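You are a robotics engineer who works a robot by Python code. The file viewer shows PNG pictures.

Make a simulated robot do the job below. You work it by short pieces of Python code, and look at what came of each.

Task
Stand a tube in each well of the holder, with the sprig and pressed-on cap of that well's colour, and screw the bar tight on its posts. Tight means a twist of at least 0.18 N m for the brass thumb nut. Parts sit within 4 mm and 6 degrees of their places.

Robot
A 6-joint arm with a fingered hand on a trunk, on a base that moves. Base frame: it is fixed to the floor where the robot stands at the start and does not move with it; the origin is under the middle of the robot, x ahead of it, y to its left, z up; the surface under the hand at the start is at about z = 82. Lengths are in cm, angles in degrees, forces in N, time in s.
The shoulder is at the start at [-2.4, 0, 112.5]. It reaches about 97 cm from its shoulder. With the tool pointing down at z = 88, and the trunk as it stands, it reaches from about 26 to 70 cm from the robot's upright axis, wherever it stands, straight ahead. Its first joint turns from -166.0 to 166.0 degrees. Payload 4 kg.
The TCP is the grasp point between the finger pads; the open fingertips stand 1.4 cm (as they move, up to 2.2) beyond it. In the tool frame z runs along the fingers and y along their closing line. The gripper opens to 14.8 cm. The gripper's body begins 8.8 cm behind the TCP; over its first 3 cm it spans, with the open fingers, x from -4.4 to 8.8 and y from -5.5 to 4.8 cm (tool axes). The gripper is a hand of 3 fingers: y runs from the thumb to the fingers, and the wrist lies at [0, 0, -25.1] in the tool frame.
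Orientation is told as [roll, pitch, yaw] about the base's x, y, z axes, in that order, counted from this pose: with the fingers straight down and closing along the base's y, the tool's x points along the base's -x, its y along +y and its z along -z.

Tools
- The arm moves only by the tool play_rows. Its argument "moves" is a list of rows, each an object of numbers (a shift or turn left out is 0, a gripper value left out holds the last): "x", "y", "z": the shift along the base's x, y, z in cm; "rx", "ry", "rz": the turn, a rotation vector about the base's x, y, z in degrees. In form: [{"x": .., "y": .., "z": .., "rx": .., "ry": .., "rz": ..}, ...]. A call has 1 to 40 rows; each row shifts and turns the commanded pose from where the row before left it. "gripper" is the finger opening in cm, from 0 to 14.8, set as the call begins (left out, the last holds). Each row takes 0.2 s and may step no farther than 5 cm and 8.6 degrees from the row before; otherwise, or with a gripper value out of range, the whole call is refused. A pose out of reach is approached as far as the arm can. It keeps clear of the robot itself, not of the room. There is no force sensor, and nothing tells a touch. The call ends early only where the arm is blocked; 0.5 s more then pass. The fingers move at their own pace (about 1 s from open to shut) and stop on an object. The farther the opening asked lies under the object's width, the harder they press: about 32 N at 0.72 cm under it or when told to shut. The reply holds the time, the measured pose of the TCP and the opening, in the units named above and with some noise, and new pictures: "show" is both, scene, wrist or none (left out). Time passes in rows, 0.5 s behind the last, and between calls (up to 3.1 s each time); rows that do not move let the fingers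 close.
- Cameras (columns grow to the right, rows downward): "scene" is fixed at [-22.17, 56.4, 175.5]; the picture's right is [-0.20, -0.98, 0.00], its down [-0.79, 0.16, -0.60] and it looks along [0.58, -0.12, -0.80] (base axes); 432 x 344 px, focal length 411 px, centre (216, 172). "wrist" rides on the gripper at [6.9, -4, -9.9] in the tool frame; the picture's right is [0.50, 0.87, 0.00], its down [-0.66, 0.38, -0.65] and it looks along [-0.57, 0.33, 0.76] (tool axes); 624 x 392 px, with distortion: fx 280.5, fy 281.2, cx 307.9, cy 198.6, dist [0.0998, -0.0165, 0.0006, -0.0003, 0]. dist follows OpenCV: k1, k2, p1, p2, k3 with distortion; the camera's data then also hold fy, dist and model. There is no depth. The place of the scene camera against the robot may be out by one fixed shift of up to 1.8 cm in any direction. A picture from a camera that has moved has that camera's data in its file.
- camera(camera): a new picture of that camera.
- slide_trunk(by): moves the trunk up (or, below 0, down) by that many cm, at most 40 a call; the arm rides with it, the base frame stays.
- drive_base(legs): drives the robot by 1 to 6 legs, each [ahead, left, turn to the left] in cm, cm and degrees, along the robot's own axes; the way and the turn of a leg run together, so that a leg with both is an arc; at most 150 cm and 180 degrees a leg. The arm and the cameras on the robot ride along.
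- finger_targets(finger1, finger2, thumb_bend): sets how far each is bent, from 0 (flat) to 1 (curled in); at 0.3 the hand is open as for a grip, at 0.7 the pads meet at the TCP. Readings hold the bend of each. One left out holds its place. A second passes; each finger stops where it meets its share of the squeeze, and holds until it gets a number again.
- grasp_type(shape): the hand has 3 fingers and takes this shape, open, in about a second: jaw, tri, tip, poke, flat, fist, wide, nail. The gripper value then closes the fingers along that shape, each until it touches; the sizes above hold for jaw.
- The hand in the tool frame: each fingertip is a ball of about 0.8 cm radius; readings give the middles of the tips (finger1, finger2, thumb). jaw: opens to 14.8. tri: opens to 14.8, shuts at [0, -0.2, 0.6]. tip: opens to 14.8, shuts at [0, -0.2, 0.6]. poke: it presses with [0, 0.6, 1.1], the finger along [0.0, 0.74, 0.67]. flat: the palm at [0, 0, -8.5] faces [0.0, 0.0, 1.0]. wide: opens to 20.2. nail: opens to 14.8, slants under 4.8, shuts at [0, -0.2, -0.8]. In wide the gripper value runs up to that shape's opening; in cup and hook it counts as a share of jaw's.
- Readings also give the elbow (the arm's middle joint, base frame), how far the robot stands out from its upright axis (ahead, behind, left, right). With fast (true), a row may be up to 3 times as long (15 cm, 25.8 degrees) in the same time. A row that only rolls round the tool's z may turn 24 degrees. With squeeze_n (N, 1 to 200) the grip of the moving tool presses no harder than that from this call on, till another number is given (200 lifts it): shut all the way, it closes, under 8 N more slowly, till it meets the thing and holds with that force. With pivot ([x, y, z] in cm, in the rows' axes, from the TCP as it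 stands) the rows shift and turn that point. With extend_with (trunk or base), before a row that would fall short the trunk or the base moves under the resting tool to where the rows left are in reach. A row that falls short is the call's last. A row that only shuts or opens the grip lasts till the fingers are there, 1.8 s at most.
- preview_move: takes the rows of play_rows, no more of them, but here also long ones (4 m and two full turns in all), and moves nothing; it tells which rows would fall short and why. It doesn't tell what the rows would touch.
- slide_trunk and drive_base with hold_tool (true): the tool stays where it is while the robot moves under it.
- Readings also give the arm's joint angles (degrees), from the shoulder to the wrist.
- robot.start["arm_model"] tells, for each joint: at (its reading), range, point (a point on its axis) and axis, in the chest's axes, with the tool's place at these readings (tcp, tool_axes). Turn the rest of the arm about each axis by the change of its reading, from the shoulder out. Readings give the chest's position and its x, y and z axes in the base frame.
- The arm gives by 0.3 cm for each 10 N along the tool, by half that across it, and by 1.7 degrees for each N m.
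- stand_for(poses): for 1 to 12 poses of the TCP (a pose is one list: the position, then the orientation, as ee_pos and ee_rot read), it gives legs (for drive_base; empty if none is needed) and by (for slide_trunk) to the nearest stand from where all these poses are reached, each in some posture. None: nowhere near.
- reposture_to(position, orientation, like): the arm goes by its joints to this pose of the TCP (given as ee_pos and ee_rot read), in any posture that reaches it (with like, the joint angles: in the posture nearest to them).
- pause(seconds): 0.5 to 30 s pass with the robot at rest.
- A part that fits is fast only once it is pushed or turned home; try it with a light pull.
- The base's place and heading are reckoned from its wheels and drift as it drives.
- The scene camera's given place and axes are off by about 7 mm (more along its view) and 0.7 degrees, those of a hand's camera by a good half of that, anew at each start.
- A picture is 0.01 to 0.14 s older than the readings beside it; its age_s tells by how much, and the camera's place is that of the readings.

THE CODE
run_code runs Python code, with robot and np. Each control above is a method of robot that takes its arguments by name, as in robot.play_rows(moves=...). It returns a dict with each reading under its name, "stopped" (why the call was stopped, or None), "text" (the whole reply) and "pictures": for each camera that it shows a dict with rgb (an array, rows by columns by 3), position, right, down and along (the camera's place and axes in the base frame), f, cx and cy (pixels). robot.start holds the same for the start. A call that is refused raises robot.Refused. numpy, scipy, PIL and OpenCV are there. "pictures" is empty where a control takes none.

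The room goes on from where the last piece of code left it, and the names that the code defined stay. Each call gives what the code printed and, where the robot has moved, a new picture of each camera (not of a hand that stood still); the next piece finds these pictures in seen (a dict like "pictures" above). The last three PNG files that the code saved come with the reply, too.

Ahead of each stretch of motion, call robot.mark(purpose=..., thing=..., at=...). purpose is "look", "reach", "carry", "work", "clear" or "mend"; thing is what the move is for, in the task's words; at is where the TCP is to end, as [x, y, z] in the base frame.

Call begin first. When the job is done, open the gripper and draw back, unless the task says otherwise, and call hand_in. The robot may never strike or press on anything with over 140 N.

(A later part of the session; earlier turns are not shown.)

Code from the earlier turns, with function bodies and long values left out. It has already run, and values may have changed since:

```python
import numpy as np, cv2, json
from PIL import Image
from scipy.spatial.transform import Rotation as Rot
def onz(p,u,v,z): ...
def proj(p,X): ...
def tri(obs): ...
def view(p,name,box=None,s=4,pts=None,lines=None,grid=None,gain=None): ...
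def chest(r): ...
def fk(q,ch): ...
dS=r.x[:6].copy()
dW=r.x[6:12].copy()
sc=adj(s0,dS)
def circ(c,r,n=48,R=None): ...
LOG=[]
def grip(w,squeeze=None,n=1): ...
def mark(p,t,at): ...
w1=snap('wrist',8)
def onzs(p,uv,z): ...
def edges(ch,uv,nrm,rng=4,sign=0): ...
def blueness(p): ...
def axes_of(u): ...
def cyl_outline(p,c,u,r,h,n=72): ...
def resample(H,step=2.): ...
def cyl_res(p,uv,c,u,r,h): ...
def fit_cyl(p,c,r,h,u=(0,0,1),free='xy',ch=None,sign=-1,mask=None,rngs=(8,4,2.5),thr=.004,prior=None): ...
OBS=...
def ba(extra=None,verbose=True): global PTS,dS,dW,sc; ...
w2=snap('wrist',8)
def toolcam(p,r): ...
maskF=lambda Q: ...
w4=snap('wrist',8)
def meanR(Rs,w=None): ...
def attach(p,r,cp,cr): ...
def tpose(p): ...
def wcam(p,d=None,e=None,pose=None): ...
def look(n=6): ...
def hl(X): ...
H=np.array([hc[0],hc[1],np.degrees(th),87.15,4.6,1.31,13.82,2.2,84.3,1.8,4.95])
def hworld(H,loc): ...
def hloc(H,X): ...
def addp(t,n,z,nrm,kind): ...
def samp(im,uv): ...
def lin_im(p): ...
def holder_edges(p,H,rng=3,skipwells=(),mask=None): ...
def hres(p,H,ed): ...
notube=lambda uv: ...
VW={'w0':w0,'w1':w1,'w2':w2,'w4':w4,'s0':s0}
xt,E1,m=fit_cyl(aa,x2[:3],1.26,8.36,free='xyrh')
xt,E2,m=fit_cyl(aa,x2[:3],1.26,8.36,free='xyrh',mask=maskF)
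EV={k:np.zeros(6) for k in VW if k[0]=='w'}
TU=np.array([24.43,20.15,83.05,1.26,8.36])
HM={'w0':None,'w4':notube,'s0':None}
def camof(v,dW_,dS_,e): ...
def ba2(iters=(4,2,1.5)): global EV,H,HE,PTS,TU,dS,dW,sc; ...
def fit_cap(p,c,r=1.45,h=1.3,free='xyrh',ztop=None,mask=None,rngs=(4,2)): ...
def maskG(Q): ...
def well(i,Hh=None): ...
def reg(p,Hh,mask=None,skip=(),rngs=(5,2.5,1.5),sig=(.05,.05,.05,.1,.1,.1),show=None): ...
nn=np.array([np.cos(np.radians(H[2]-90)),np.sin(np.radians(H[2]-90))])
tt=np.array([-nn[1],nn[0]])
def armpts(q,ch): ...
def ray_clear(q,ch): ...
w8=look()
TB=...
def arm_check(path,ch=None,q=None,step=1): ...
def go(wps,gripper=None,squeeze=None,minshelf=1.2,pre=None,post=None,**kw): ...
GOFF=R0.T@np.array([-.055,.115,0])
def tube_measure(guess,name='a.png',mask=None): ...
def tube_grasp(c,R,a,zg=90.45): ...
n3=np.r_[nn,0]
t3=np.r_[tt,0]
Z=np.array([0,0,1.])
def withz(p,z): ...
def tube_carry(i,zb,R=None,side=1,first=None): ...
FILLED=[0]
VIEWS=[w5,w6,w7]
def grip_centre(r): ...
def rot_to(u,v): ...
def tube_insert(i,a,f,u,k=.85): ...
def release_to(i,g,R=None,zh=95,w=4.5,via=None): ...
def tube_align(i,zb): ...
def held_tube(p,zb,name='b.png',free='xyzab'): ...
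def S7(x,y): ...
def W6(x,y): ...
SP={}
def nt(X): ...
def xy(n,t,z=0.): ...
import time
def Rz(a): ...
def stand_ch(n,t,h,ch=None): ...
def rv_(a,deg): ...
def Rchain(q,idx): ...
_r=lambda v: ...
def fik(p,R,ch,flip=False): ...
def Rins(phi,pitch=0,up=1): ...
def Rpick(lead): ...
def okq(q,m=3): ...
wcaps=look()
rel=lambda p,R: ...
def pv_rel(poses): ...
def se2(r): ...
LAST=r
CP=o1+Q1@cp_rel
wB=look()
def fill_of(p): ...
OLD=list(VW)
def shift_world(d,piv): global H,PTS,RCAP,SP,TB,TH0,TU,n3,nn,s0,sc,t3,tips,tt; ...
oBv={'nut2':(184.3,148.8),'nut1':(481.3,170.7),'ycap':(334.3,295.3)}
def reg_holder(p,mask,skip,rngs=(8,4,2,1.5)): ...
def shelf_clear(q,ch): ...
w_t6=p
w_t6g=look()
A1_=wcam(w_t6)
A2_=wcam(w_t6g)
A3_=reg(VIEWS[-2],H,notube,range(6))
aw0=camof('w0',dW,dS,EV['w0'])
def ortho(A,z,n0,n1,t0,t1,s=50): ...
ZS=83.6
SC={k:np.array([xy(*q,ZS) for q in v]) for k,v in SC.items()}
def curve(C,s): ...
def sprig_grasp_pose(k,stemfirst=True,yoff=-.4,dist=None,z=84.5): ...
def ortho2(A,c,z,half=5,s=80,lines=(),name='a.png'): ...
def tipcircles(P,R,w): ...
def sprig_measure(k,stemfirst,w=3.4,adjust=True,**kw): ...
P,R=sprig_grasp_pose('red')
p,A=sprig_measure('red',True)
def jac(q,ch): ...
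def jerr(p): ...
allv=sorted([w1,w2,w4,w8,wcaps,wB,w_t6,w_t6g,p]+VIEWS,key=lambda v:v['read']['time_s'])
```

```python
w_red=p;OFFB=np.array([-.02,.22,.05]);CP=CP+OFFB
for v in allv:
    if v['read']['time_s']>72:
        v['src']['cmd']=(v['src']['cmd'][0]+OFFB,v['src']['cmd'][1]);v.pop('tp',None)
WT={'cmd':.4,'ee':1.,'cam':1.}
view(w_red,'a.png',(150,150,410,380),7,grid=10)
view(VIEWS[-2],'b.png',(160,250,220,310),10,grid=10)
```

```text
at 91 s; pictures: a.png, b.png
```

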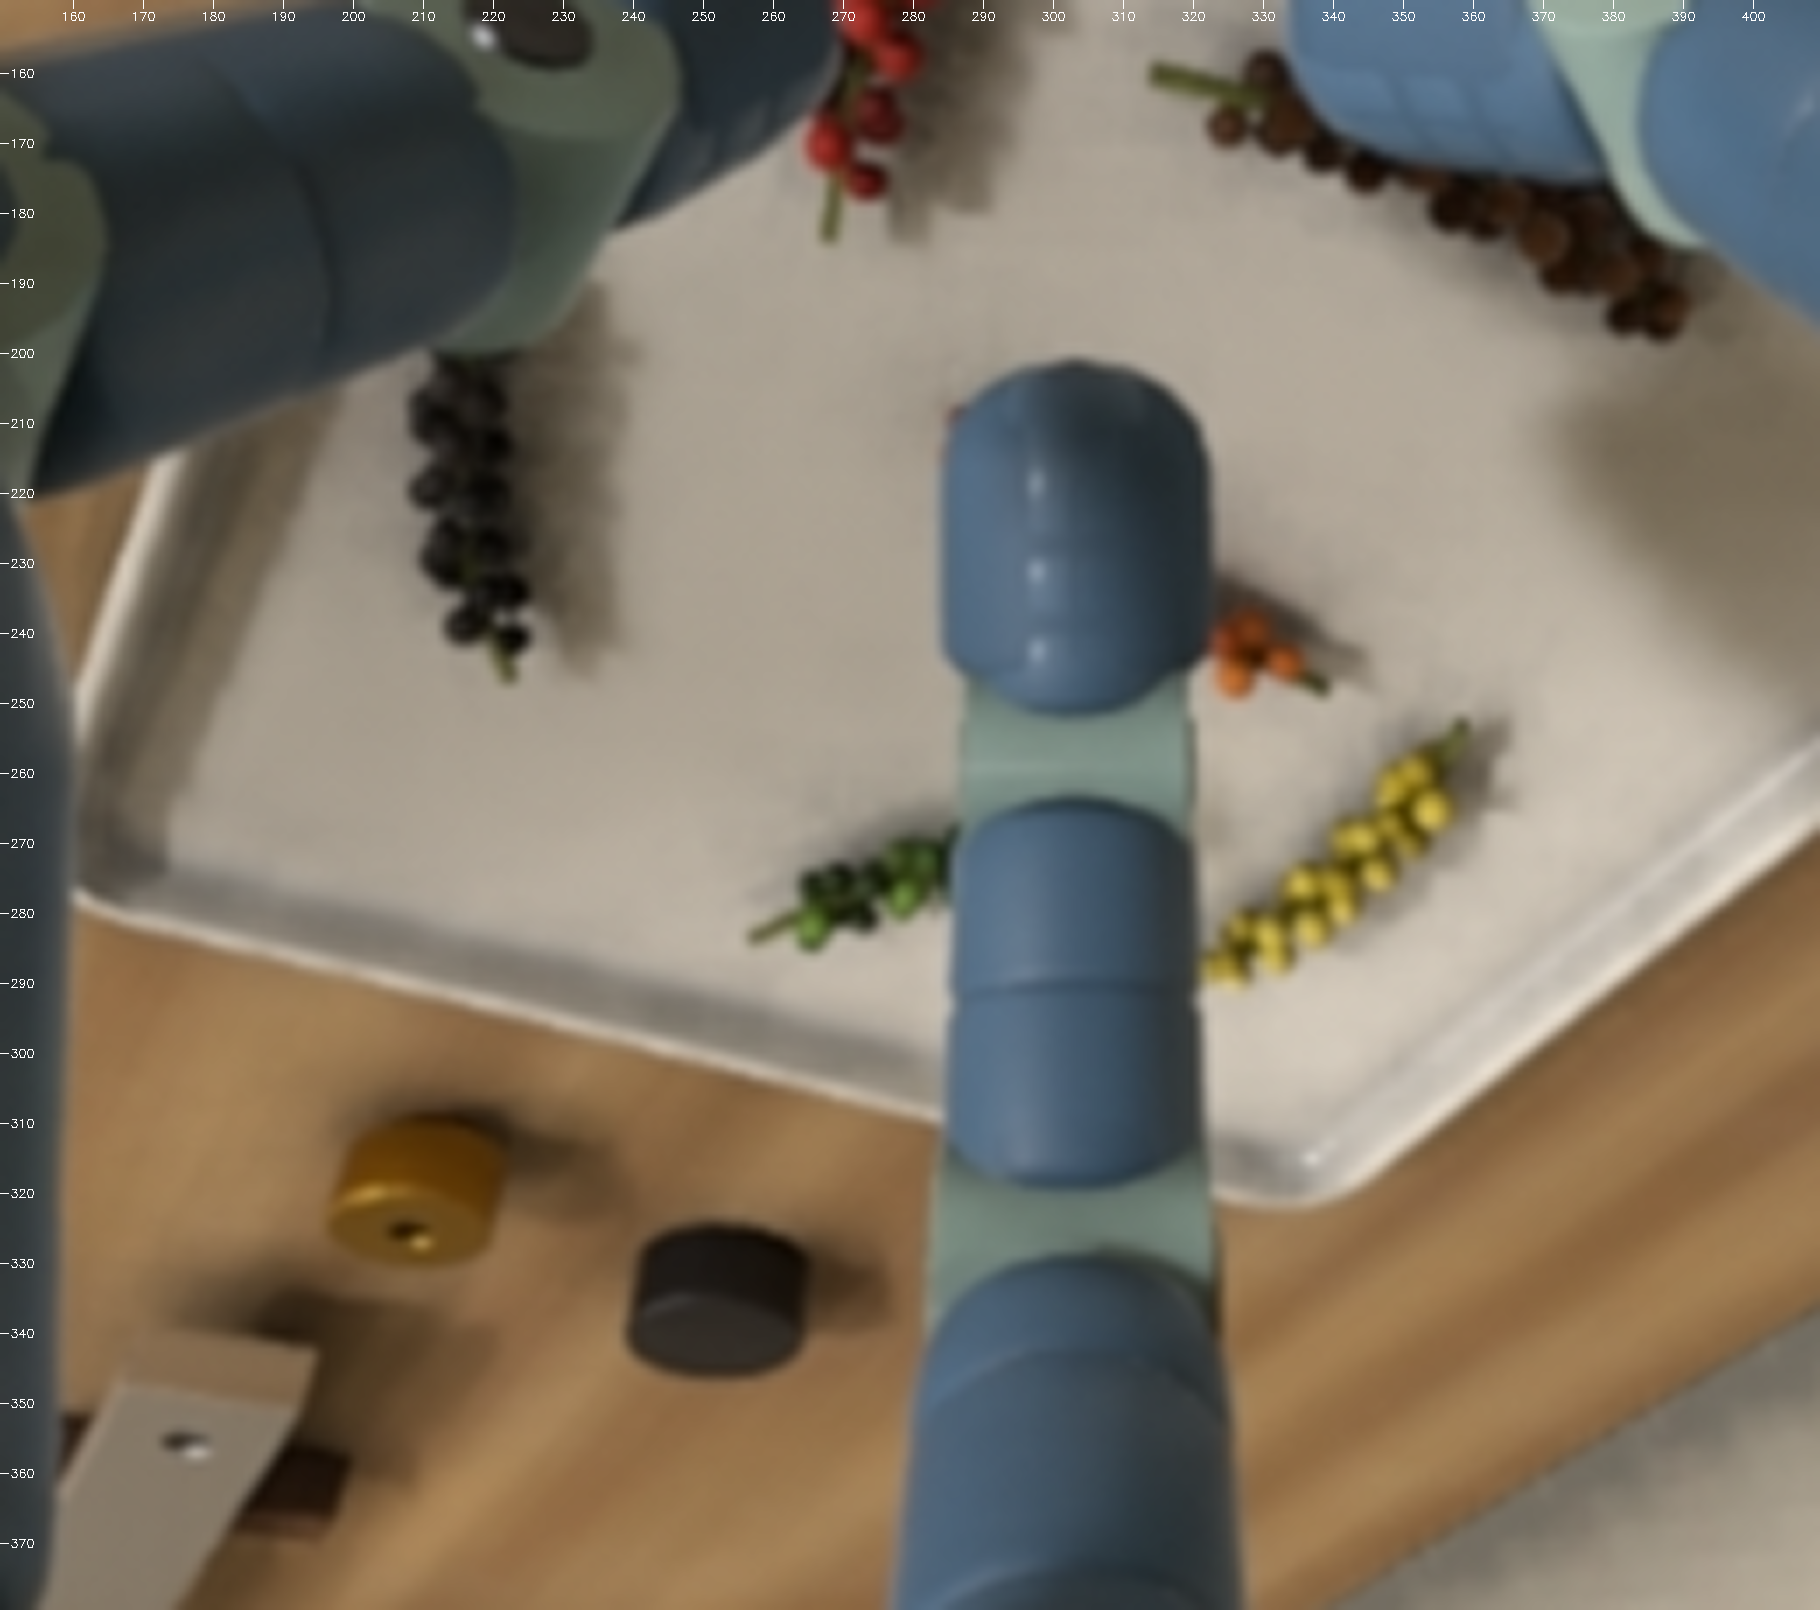

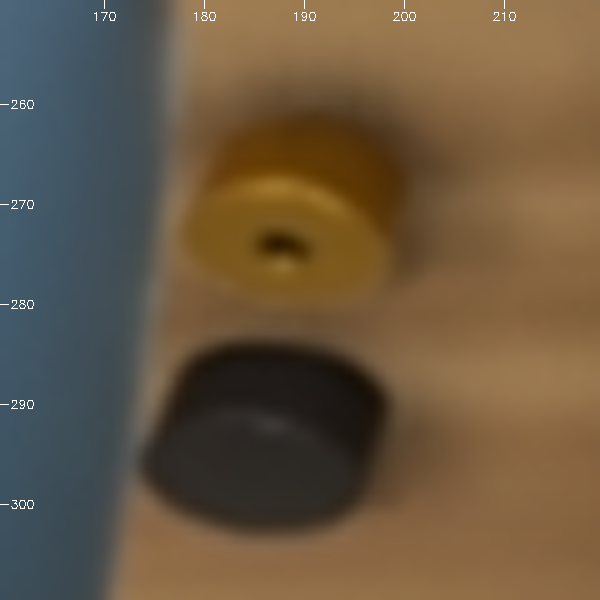

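```python
from scipy.sparse import lil_matrix
def tubemask(p,n=6):
    a=wcam(p);polys=[]
    for m in range(n):
        w=well(m);pts=np.r_[circ(w-[0,0,.1],1.55,24),circ(w+[0,0,5.9],1.6,24)]
        if ((pts-a['position'])@a['along']).min()<2:continue
        uv=proj(a,pts)
        if np.abs(uv).max()<3000:polys.append(cv2.convexHull(uv.astype(np.int32)))
    M=np.zeros((392,624),np.uint8)
    for q in polys:cv2.fillConvexPoly(M,q,1)
    return lambda uv:M[np.clip(uv[:,1].astype(int),0,391),np.clip(uv[:,0].astype(int),0,623)]==0
def addview(k,p,obs=None,holder=None):
    VW[k]=p;EV[k]=np.zeros(6)
    if obs:OBS[k]=obs
    if holder is not None:HM[k]=holder
both=lambda f,g:(lambda uv:f(uv)&g(uv))
addview('wB',wB,oBv)
addview('wyh',VIEWS[-4],None,both(notube,tubemask(VIEWS[-4],5)));addview('wyf',VIEWS[-3],None,both(notube,tubemask(VIEWS[-3],5)))
addview('wgh',VIEWS[-2],{'nut1':(187.8,274.5),'kcap':(184.7,296.7),'rs':(348,258.7),'gs':(260,277.8)},both(notube,tubemask(VIEWS[-2])))
addview('wt6',w_t6,{'rs':(323,173),'gs':(203.3,207.8),'bs':(355.7,188.3)});addview('wt6g',w_t6g,{'rs':(327.7,202.7),'gs':(191.3,239.7),'bs':(365,219)})
addview('wred',w_red,{'nut1':(208.2,326),'kcap':(251.7,340.3),'barhole':(176,356.1),'rs':(267.8,183.7),'bs':(314,160),'gs':(256.8,283.4)})
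def ba3(iters=(2,1.5),verbose=True):
    global dS,dW,PTS,sc,H,TU,EV,HE
    nm=sorted({k for o in OBS.values() for k in o if sum(k in q for q in OBS.values())>1});ws=list(EV);piv=withz(H[:2],0)
    def cam(v,dw,ds,e,g):
        c=camof(v,dw,ds,e)
        if v in OLD:
            Q=rv_(Z,g[2]);c['position']=Q@(c['position']-piv)+piv+[g[0],g[1],0]
            for k in('right','down','along'):c[k]=Q@c[k]
        return c
    G=np.zeros(3)
    for rng in iters:
        X0=np.array([tri([(cam(v,dW,dS,EV.get(v),G),*o[k]) for v,o in OBS.items() if k in o])[0] for k in nm])
        HE={v:holder_edges(cam(v,dW,dS,EV.get(v),G),H,rng,mask=HM[v]) for v in HM};o_=31+6*len(ws)
        def unpack(x): return x[:6],x[6:12],x[12:23],x[23:28],x[28:31],dict(zip(ws,x[31:o_].reshape(-1,6))),dict(zip(nm,x[o_:].reshape(-1,3)))
        def res(x,spar=False):
            ds,dw,Hh,tu,g,ev,X=unpack(x);C={v:cam(v,dw,ds,ev.get(v),g) for v in VW};r=[];dep=[]
            vi=lambda v:list(range(31+6*ws.index(v),37+6*ws.index(v))) if v in ev else []
            pi=lambda k:list(range(o_+3*nm.index(k),o_+3*nm.index(k)+3))
            for v,o in OBS.items():
                ks=[k for k in o if k in X]
                if not ks:continue
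                e=(proj(C[v],[X[k] for k in ks])-np.array([o[k] for k in ks]))/.4
                for k,ee_ in zip(ks,e):r.append(ee_);dep.append(vi(v)+pi(k) if spar else 0)
            for v in HE:r.append(hres(C[v],Hh,HE[v])/.9);dep.append(vi(v))
            for v,E in(('w1',E1),('w2',E2)):r.append(cyl_res(C[v],E,tu[:3],[0,0,1],tu[3],tu[4])/.9);dep.append(vi(v))
            r+=[np.r_[ds[:3]/1.2,ds[3:]/.5,(dw[:3]-[.28,0,0])/[.06,.25,.25],dw[3:]/.3,g/[1,1,1]]];dep.append([])
            for v,e in ev.items():r.append(e/[.05,.05,.05,.09,.09,.09]);dep.append(vi(v))
            for grp in(['nut1','nut2'],['ycap','kcap','rcap','ocap','bcap','gcap'],['barhole','barhole2']):
                z=np.array([X[k][2] for k in grp]);r.append((z-z.mean())/.03);dep.append(sum([pi(k) for k in grp],[]))
            if spar:
                M=np.zeros((sum(map(len,r)),len(x)),bool);i=0;M[:,:31]=True
                for a_,d_ in zip(r,dep):M[i:i+len(a_),d_]=True;i+=len(a_)
                return M
            return np.concatenate(r)
        x=np.r_[dS,dW,H,TU,G,np.concatenate([EV[v] for v in ws]),X0.ravel()];M=res(x,True)
        from scipy.optimize._numdiff import approx_derivative,group_columns
        from scipy.sparse import csr_matrix
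        Ms=csr_matrix(M);grp_=group_columns(Ms)
        for it in range(4):
            r=res(x);J=approx_derivative(res,x,method='2-point',abs_step=1e-5,f0=r,sparsity=(Ms,grp_)).toarray();w=1/np.sqrt(1+r*r)
            N=J.T@(J*w[:,None]);x=x-np.linalg.solve(N,J.T@(w*r))
        dS,dW,H,TU,G,EV,PTS=unpack(x.copy())
    sd=np.sqrt(np.diag(np.linalg.inv(N)))
    keep=(H.copy(),dict(PTS),TU.copy(),dict(TB),dict(SP));shift_world(G,piv);H,PTS,TU=keep[:3];shift_world(np.zeros(3),piv)
    print('cost',(2*(np.sqrt(1+r*r)-1)).sum()/2,'dW',dW,'+-',sd[6:12],'G',G);print(np.round(H,3),'tube',TU)
    if verbose:
        for v in ws:print(v,EV[v],end=' | ')
        print()
        for k in nm:print(k,nt(PTS[k]),end=' | ')
t0=time.time();ba3();print(time.time()-t0)
```

```text
cost 228.30805068459605 dW [ 0.32  0.1   0.11  0.29 -0.02  0.27] +- [0.05 0.17 0.19 0.08 0.06 0.06] G [0.   0.06 0.07]
[ 23.28  61.55 103.87  86.94   4.61   1.31  14.04   2.26  84.28   1.82   4.89] tube [24.12 19.84 83.07  1.25  8.34]
w0 [-0.06 -0.    0.02  0.08 -0.05 -0.06] | w1 [-0.02  0.02  0.02  0.04  0.04  0.03] | w2 [ 0.04  0.   -0.    0.06 -0.05 -0.04] | w4 [-0.03 -0.03 -0.07 -0.   -0.   -0.06] | wv0 [ 0.03 -0.04 -0.01  0.01 -0.02 -0.05] | wv1 [-0.04 -0.02 -0.02  0.    0.02 -0.07] | wv3 [0.   0.05 0.02 0.02 0.   0.01] | wv4 [ 0.02 -0.   -0.01 -0.02  0.03  0.07] | wv5 [ 0.04 -0.    0.03  0.02 -0.01  0.06] | wv6 [ 0.01  0.01  0.03 -0.05  0.07  0.04] | wv7 [ 0.02 -0.    0.08 -0.01 -0.02  0.03] | wv8 [-0.04  0.02  0.01 -0.09  0.01  0.05] | wB [ 0.02 -0.   -0.03 -0.    0.01 -0.03] | wyh [ 0.02 -0.01 -0.01 -0.05 -0.05  0.05] | wyf [ 0.04  0.02 -0.04 -0.04  0.03  0.01] | wgh [-0.02  0.09  0.11  0.01  0.05  0.  ] | wt6 [-0.02 -0.01 -0.02  0.01  0.03 -0.02] | wt6g [ 0.01 -0.12 -0.02 -0.01  0.01 -0.03] | wred [-0.04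  0.02 -0.01  0.01 -0.01 -0.03] | 
barhole [59.18 42.87 85.24] | barhole2 [59.3  10.86 85.22] | bcap [30.79 -7.6  84.19] | bs [60.93 73.74 84.06] | gcap [37.73 -7.51 84.19] | gs [62.77 58.85 84.06] | kcap [66.49 47.71 84.18] | nut1 [60.72 49.92 84.55] | nut2 [51.59 22.09 84.54] | ocap [30.8  -0.15 84.19] | rcap [ 69.23 -12.96  84.19] | rs [59.   70.63 84.09] | ycap [81.13 31.66 84.2 ] | 4.7121500968933105
at 91 s; pictures: none, as the robot has not moved
```

```python
ZT=82.96;ZS=84.05
SCn={'red':[(59.35,70.67),(58.78,73.8),(58.98,76.95)],'brown':[(61.2,73.8),(64.5,74.1),(67.65,73.62)],'green':[(63.2,58.65),(64.95,61.3),(67.45,63.35)],
    'yellow':[(69.3,67.1),(69.7,64),(69.3,60.8)],'orange':[(67.7,66.95),(64.4,67.5),(61.45,68.9)],'black':[(58.4,62.75),(57.1,65.6),(56.6,68.65)]}
c0=np.array([44.2,68.6]);SC={k:np.array([xy(*(c0+(np.array(q)-c0)*.979),ZS) for q in v]) for k,v in SCn.items()}
Ar=wcam(w_red,None,EV['wred']);A1_=wcam(w_t6,None,EV['wt6']);aw0=camof('w0',dW,dS,EV['w0'])
L=[curve(v,np.linspace(0,1,20)) for v in SC.values()]
ortho2(Ar,xy(64,68,0),ZS,11,50,L,'a.png');ortho2(A1_,xy(64,68,0),ZS,11,50,L,'b.png');ortho2(aw0,xy(64,68,0),ZS,11,50,L,'c.png')
```

```text
at 91 s; pictures: a.png, b.png, c.png
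```

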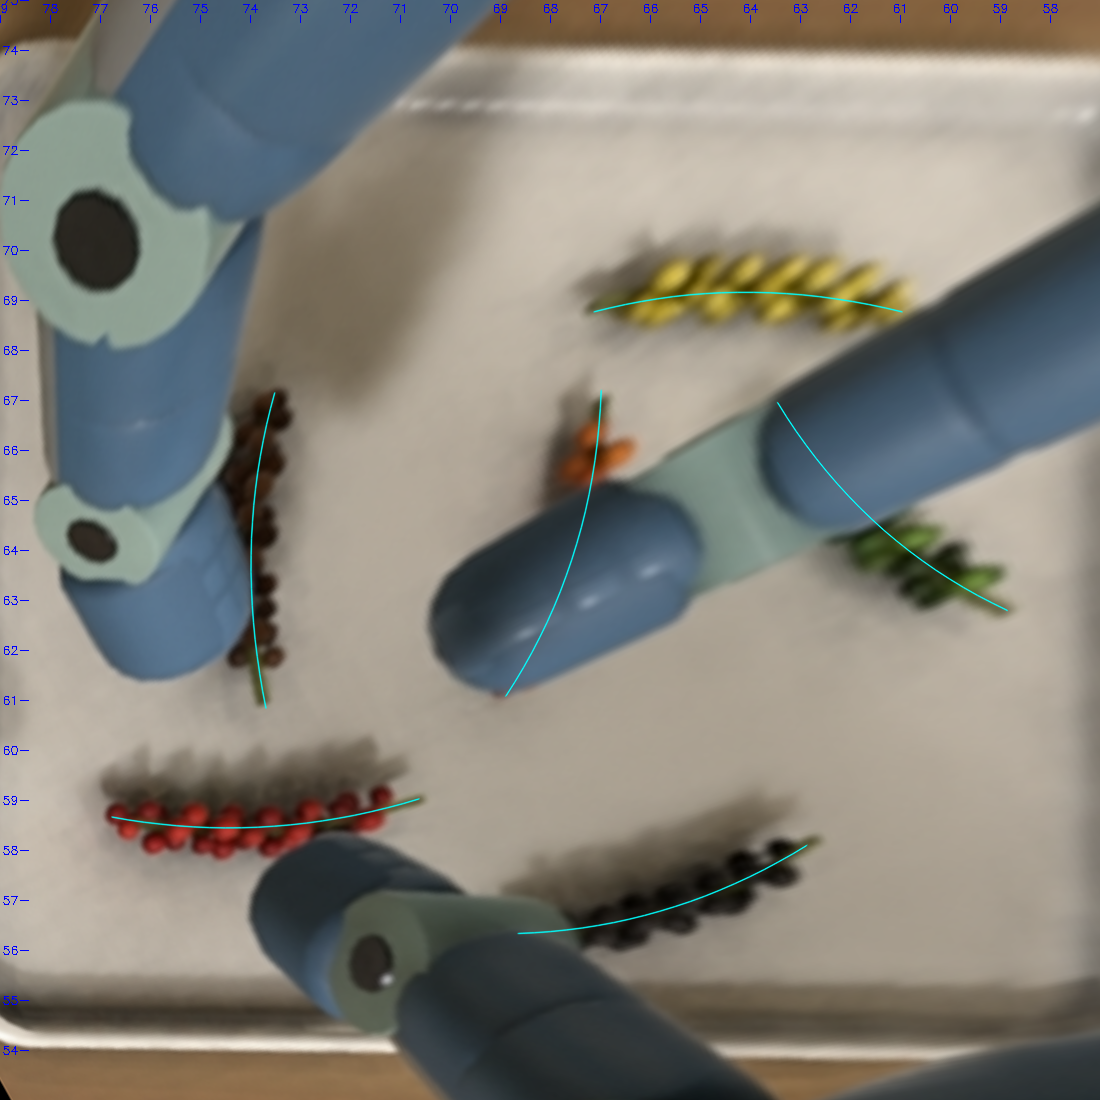

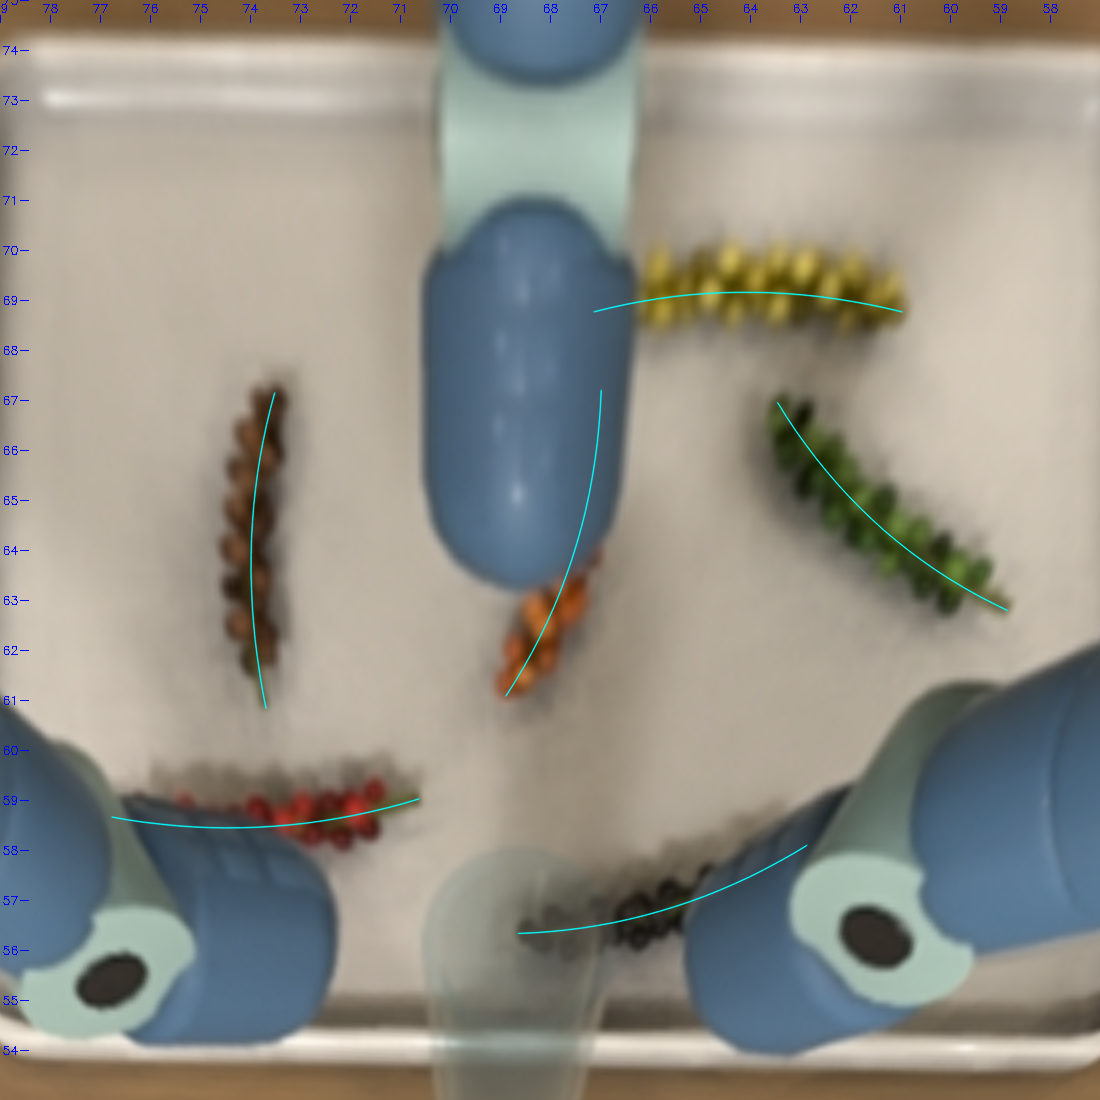

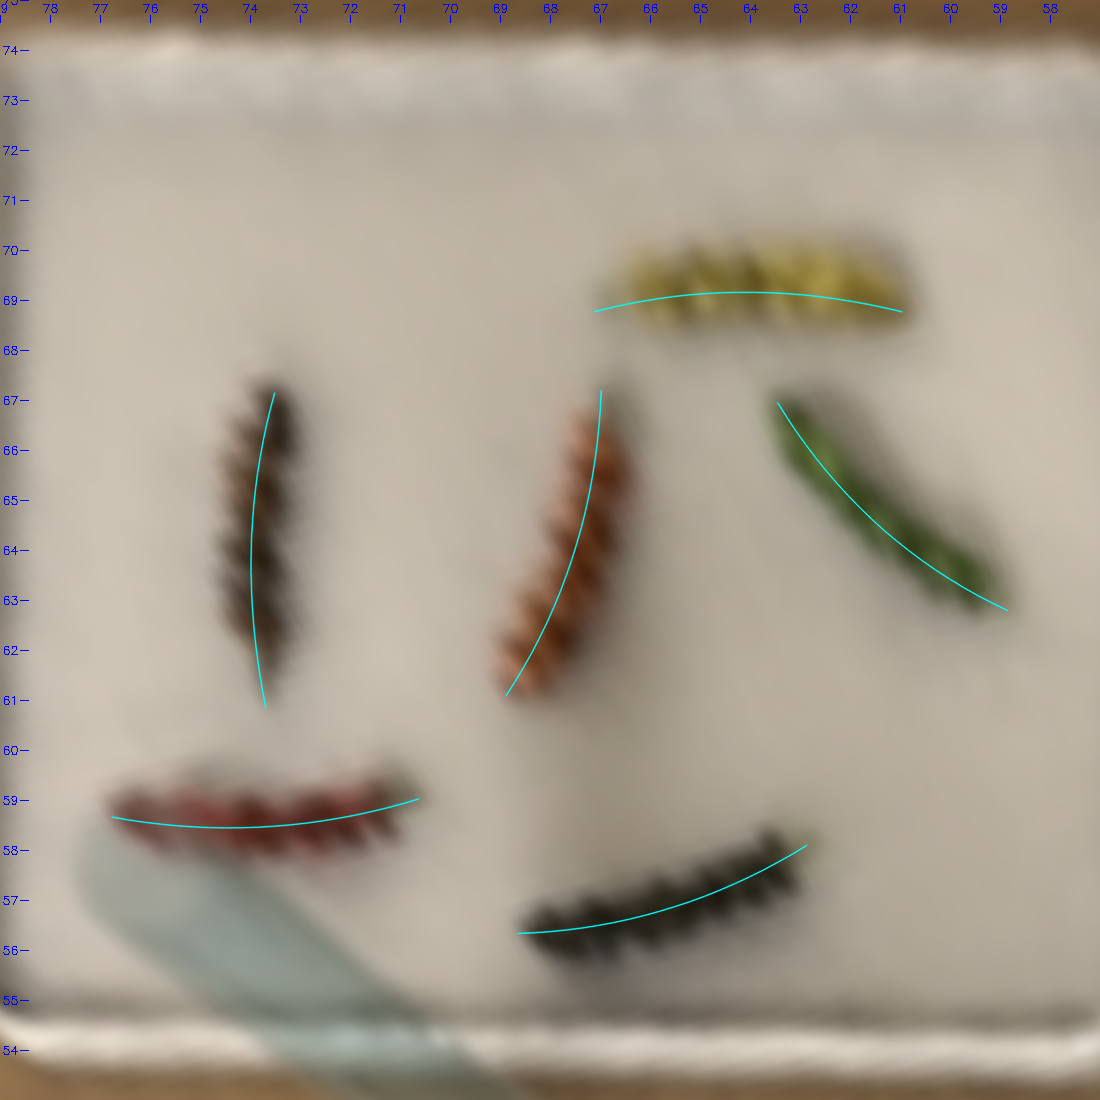

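```python
def rel_target(P,R,A,k=1.):
    """commanded pose that brings the tool, as it stands in view A, to (P,R)"""
    return P-k*(A['tP']-CP),R
ZG=84.97
P,R=sprig_grasp_pose('red',z=ZG);T,_=rel_target(P,R,Ar)
go([(T+[0,0,1.2],R),(T,R)],v=2.5,acc=1,vend=.25,blend=1)
p=look();A=wcam(p);print(A['tP']-P,[(k,v[0]-P) for k,v in p['src'].items()],LAST['fingertips'])
view(A,'a.png',(200,90,420,280),6,lines=[proj(A,curve(SC['red'],np.linspace(0,1,20)))],grid=10)
```

```text
t 93.0 ee [39.07 86.62 85.09] [0.2, 0.1, -77.6] err [-0.01  0.21  0.18] [ 0.14 -0.17  0.3 ] w 3.49 stop None
[-0.04 -0.13  0.07] [('cmd', array([-0.06, -0.26, -0.06])), ('ee', array([-0.07, -0.05,  0.12])), ('cam', array([-0.01, -0.16,  0.06]))] [[2.24, 1.18, 0.64], [-2.09, 1.27, 0.47], [-0.03, -2.47, 0.57]]
at 93 s; pictures: scene, wrist, a.png
```

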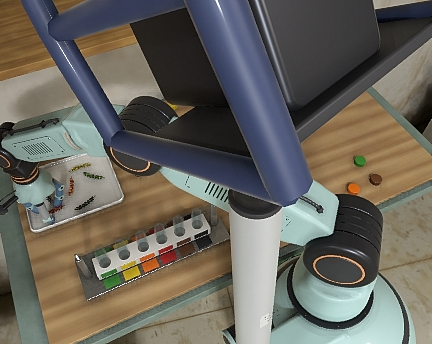

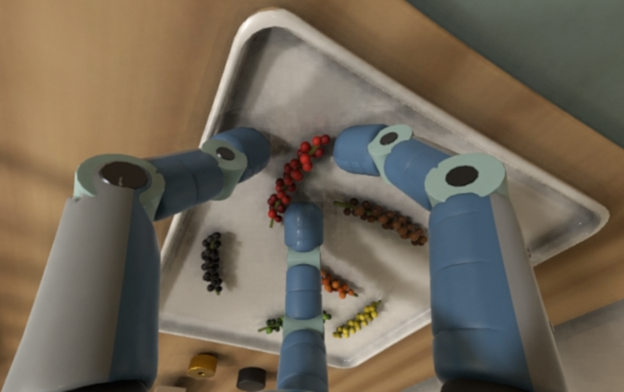

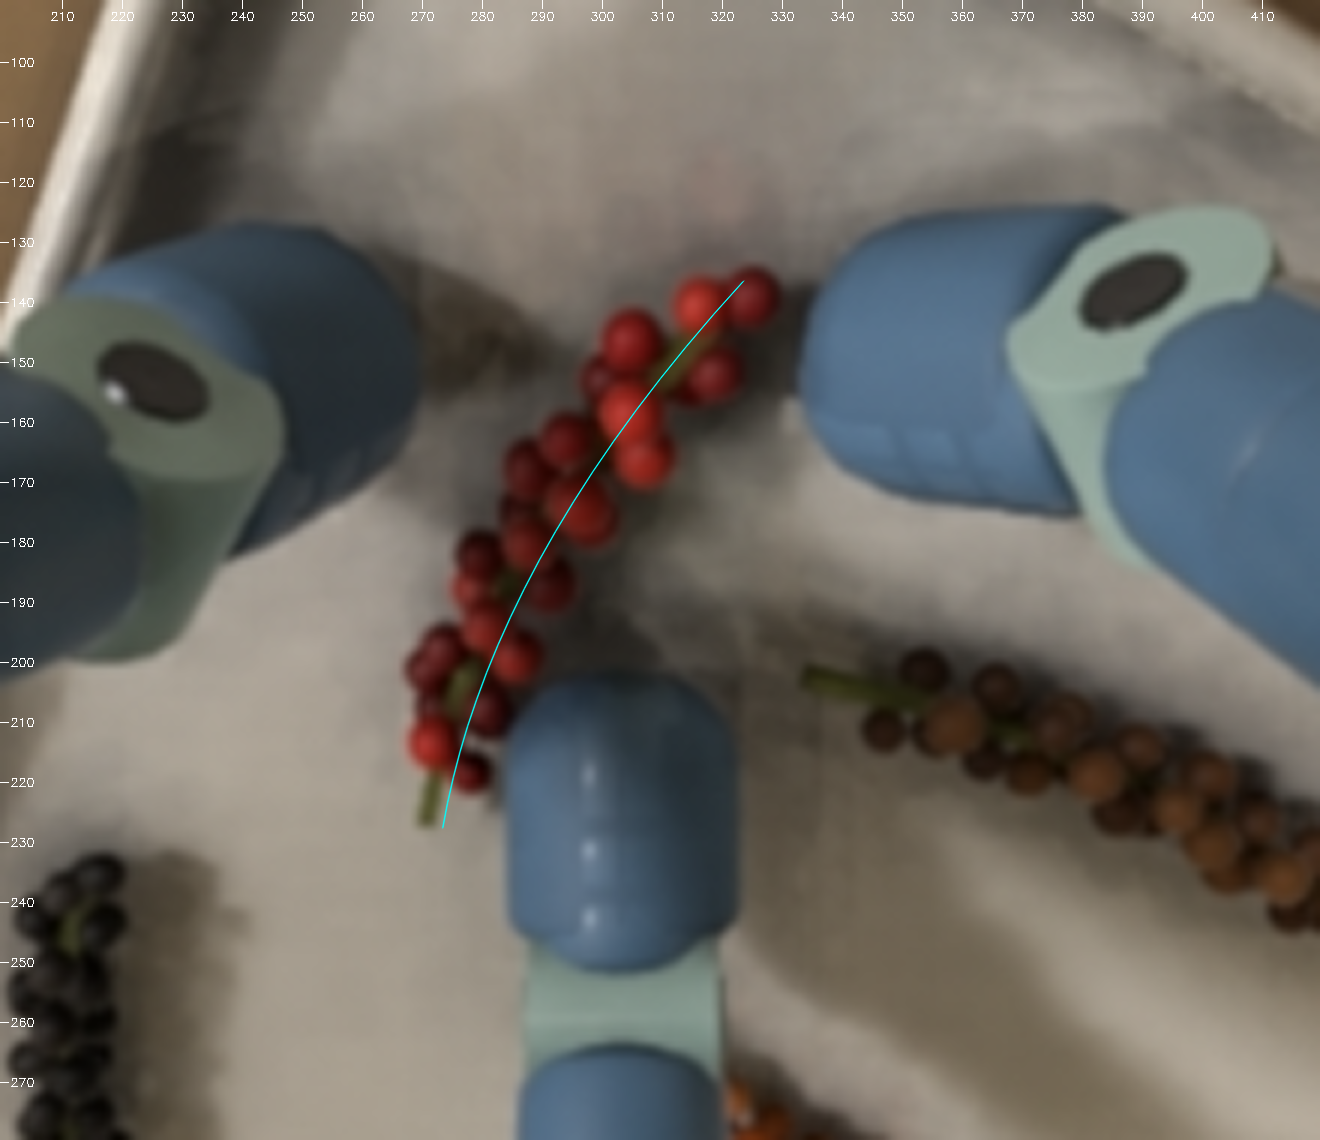

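```python
print(nt(onz(A,291,149,83.55)),nt(A['tP']+A['tR']@(GOFF+[0,-2.5,.6])))
p_open=p
r=grip(0,squeeze=6);print(r['fingertips'],r['bend'])
p=look();A=wcam(p)
view(A,'a.png',(200,90,420,280),6,grid=10)
```

```text
[57.83 75.3  83.55] [56.32 74.76 84.43]
t 93.8 ee [39.04 86.63 85.07] [0.1, 0.1, -77.6] err [-0.04  0.22  0.16] [ 0.12 -0.08  0.3 ] w 2.3 stop None
[[1.65, 1.04, 0.56], [-1.85, 0.93, 0.62], [-0.03, -1.81, 0.58]] [0.64, 0.64, 0.64]
at 94 s; pictures: scene, wrist, a.png
```

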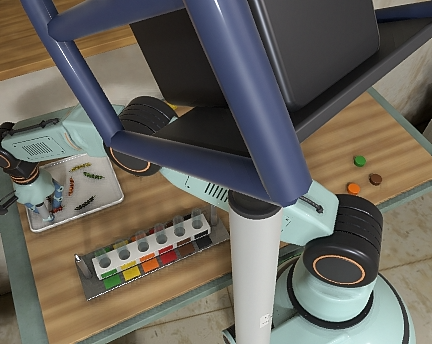

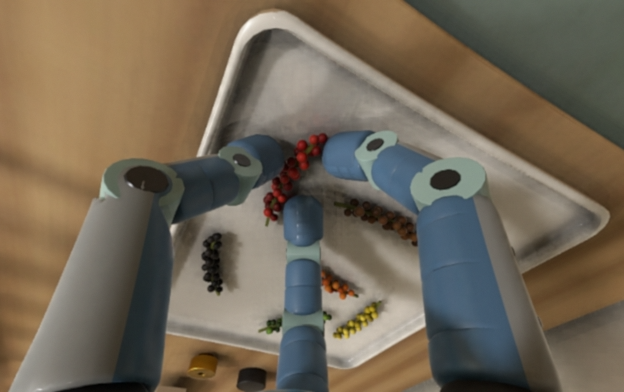

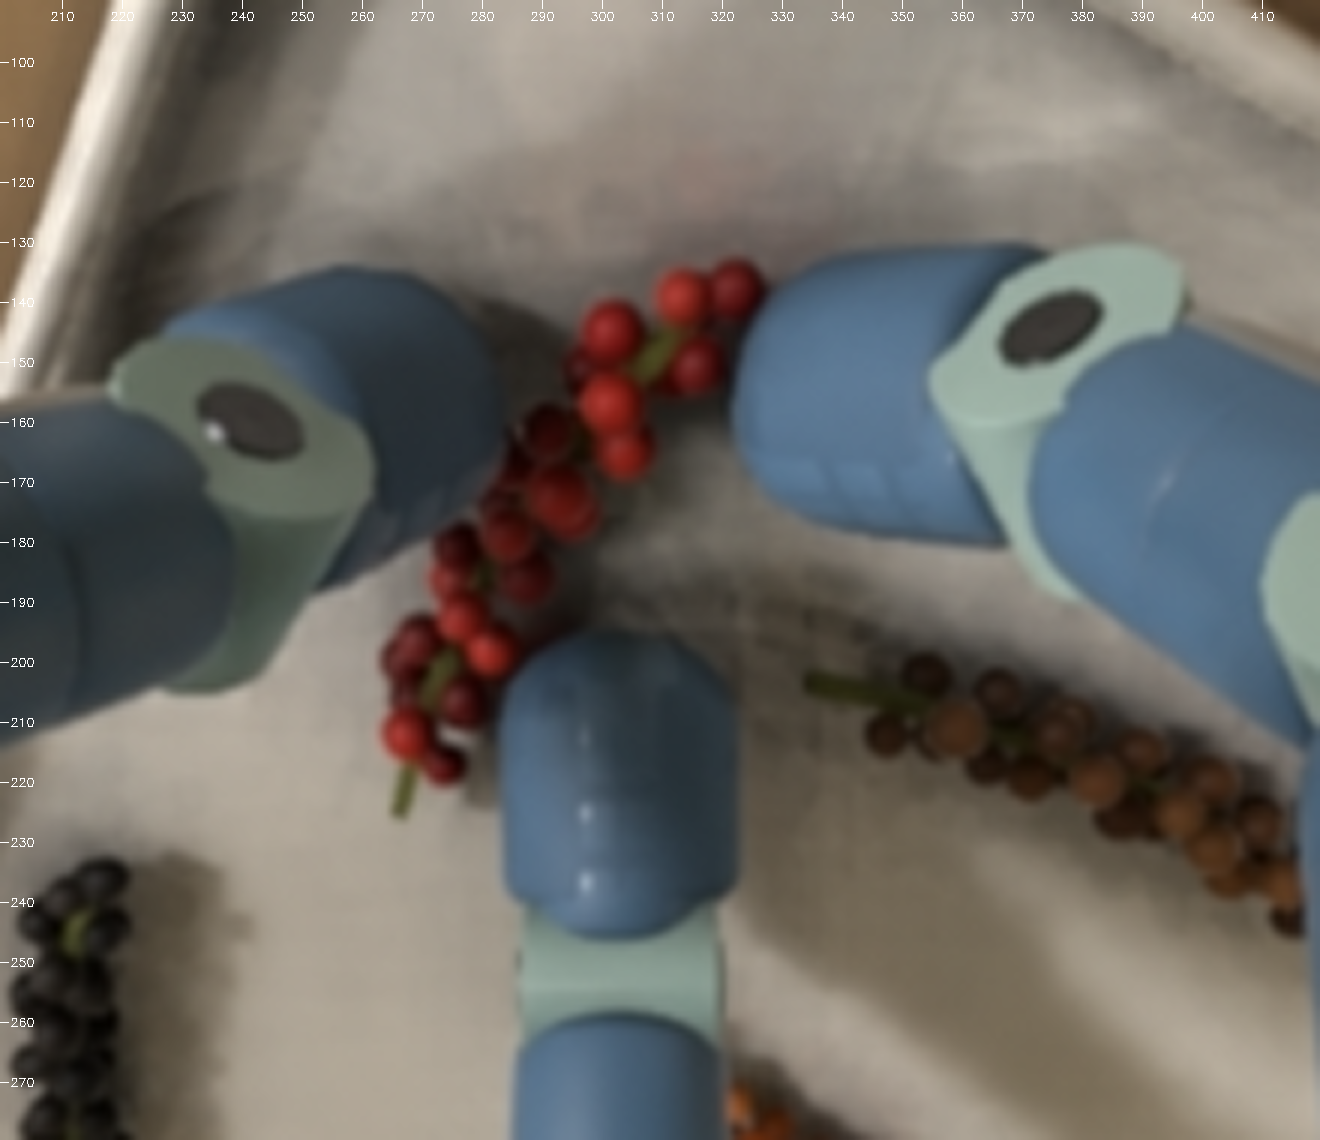

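```python
mark('carry','red sprig into its tube',withz(well(2),95.3))
p_closed=p
go([(CP+[0,0,3]-.3*n3,None)],v=1.2,acc=.5,vend=1)
p=look();A=wcam(p);print(LAST['fingertips'])
view(A,'a.png',(200,90,420,280),6,grid=10)
```

```text
t 95.1 ee [38.7  86.38 87.94] [0.2, 0.0, -77.6] err [-0.09  0.04  0.03] [ 0.04 -0.2   0.3 ] w 1.24 stop None
[[1.2, 0.68, 0.47], [-0.3, 0.21, 0.4], [-0.02, -1.49, 0.59]]
at 95 s; pictures: scene, wrist, a.png
```

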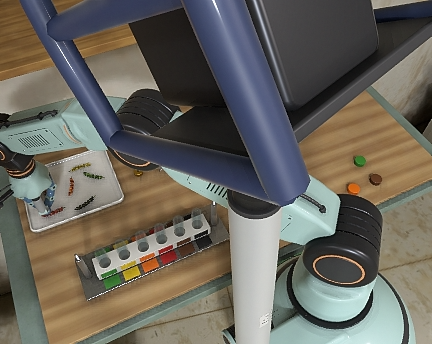

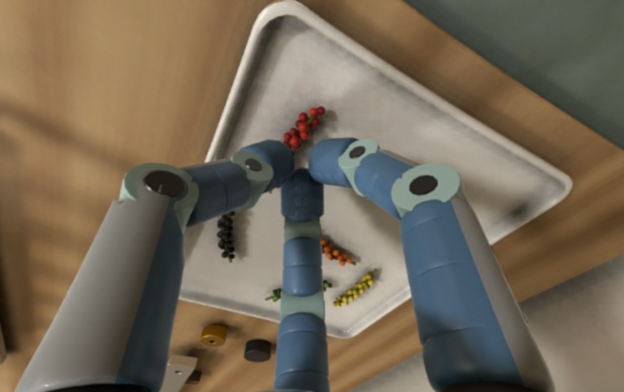

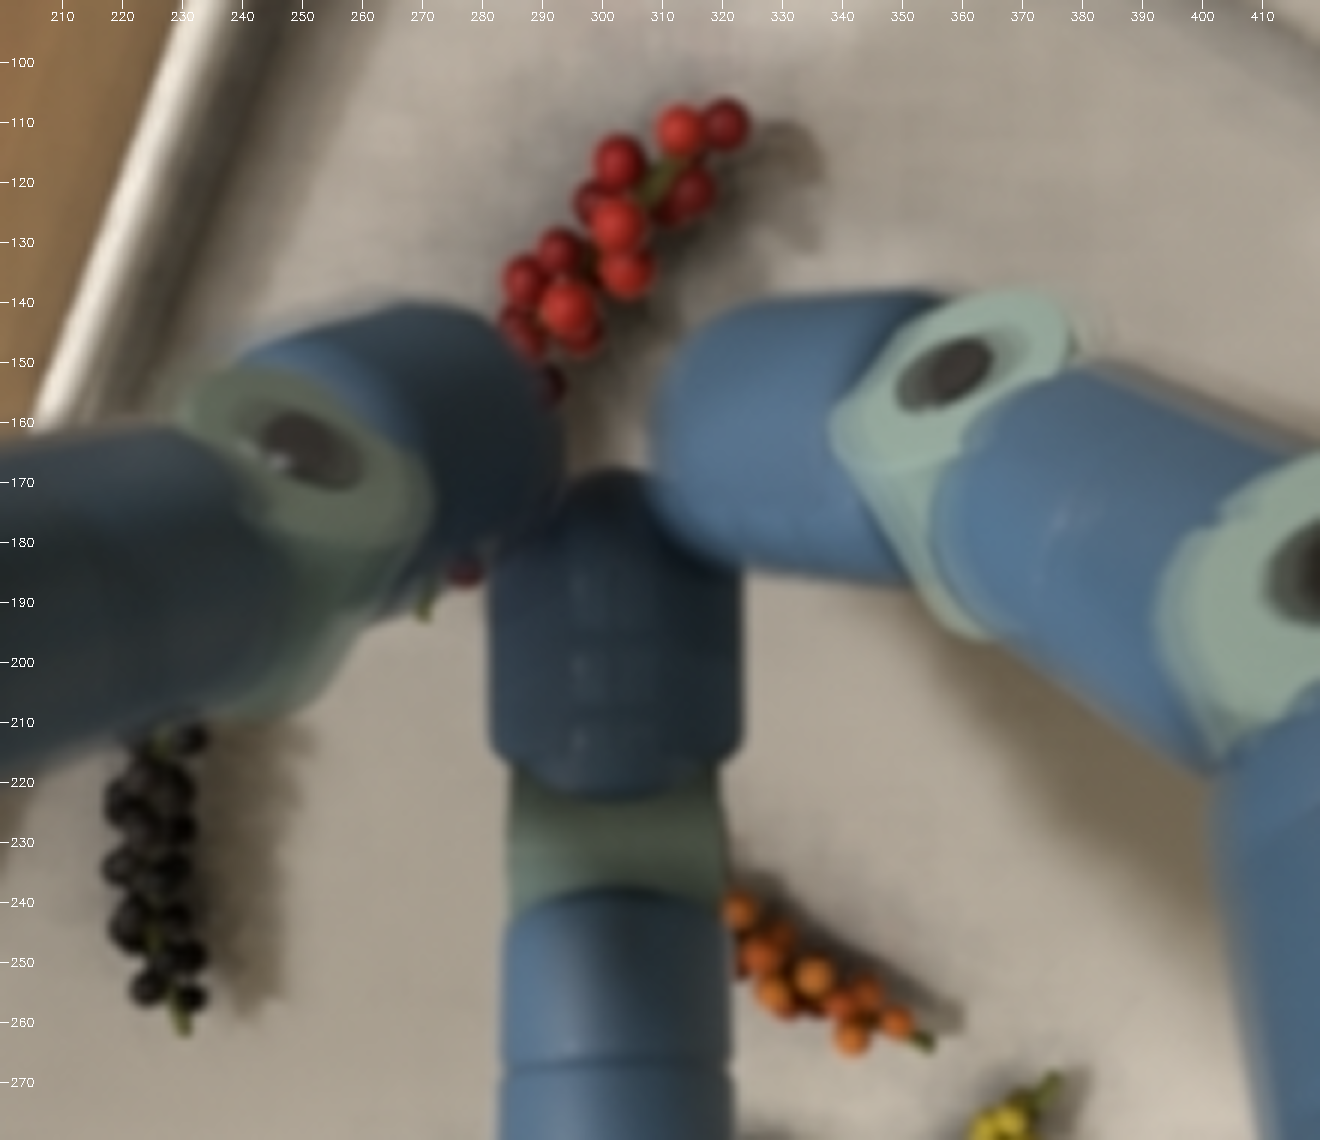

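```python
st=onz(A,270.3,192.3,ZS);en=onz(A,321,109,ZS);print(nt(st),nt(en),[nt(x) for x in SC['red']])
def refit_ends(k,st,en):
    C=SC[k];d0=st-C[0];d2=en-C[2];SC[k]=C+np.array([d0,(d0+d2)/2,d2])
refit_ends('red',st,en)
ZG=85.16
P,R=sprig_grasp_pose('red',z=ZG,yoff=-.5);T,_=rel_target(P,R,A)
mark('mend','red sprig',P)
go([(withz(T,T[2]+1.8),R),(T,R)],v=1.0,acc=.4,vend=.25,blend=.5,gripper=3.4)
p=look();A=wcam(p);print(A['tP']-P,[(k,v[0]-P) for k,v in p['src'].items()],LAST['fingertips'])
view(A,'a.png',(200,90,420,280),5,lines=[proj(A,curve(SC['red'],np.linspace(0,1,20)))],grid=10)
```

```text
[58.21 70.57 84.05] [58.33 76.74 84.05] [array([59.03, 70.63, 84.05]), array([58.47, 73.69, 84.05]), array([58.67, 76.77, 84.05])]
t 96.8 ee [38.84 86.35 85.05] [0.2, -0.1, -82.3] err [ 0.04 -0.06 -0.15] [-0.07 -0.21  0.12] w 3.17 stop None
[ 0.1  -0.08  0.02] [('cmd', array([ 0.04, -0.09,  0.04])), ('ee', array([ 0.07, -0.15, -0.11])), ('cam', array([0.15, 0.01, 0.13]))] [[2.13, 1.25, 0.57], [-2.16, 1.21, 0.6], [0.08, -2.49, 0.59]]
at 97 s; pictures: scene, wrist, a.png
```

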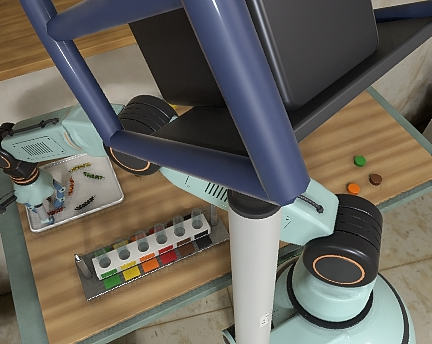

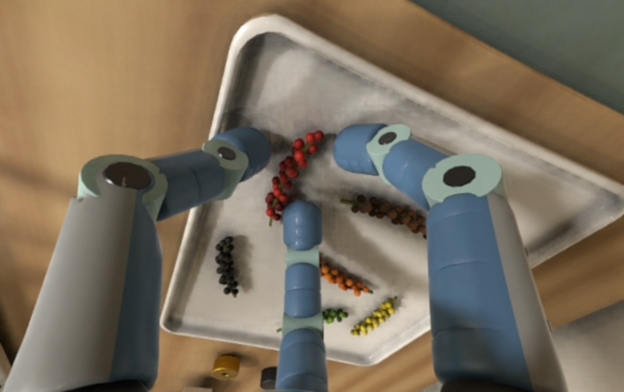

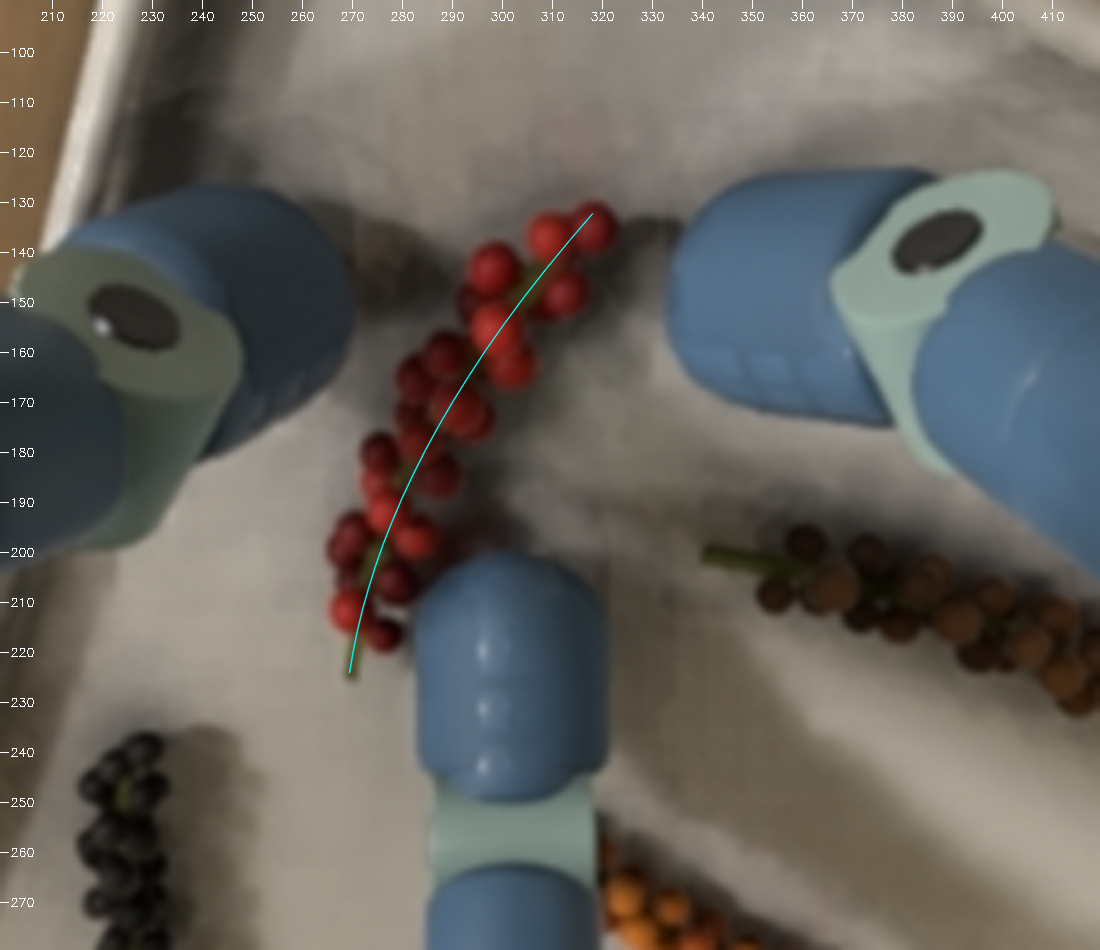

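```python
r=grip(0,squeeze=10);print(r['fingertips'],r['bend'])
p=look();A=wcam(p)
view(A,'a.png',(200,90,420,280),5,grid=10)
```

```text
t 97.8 ee [38.86 86.33 85.1 ] [0.2, -0.1, -82.3] err [ 0.06 -0.08 -0.1 ] [-0.07 -0.21  0.12] w 1.03 stop None
[[0.91, 0.58, 0.69], [-0.9, 0.58, 0.74], [0.0, -1.92, 0.68]] [0.68, 0.68, 0.65]
at 98 s; pictures: scene, wrist, a.png
```

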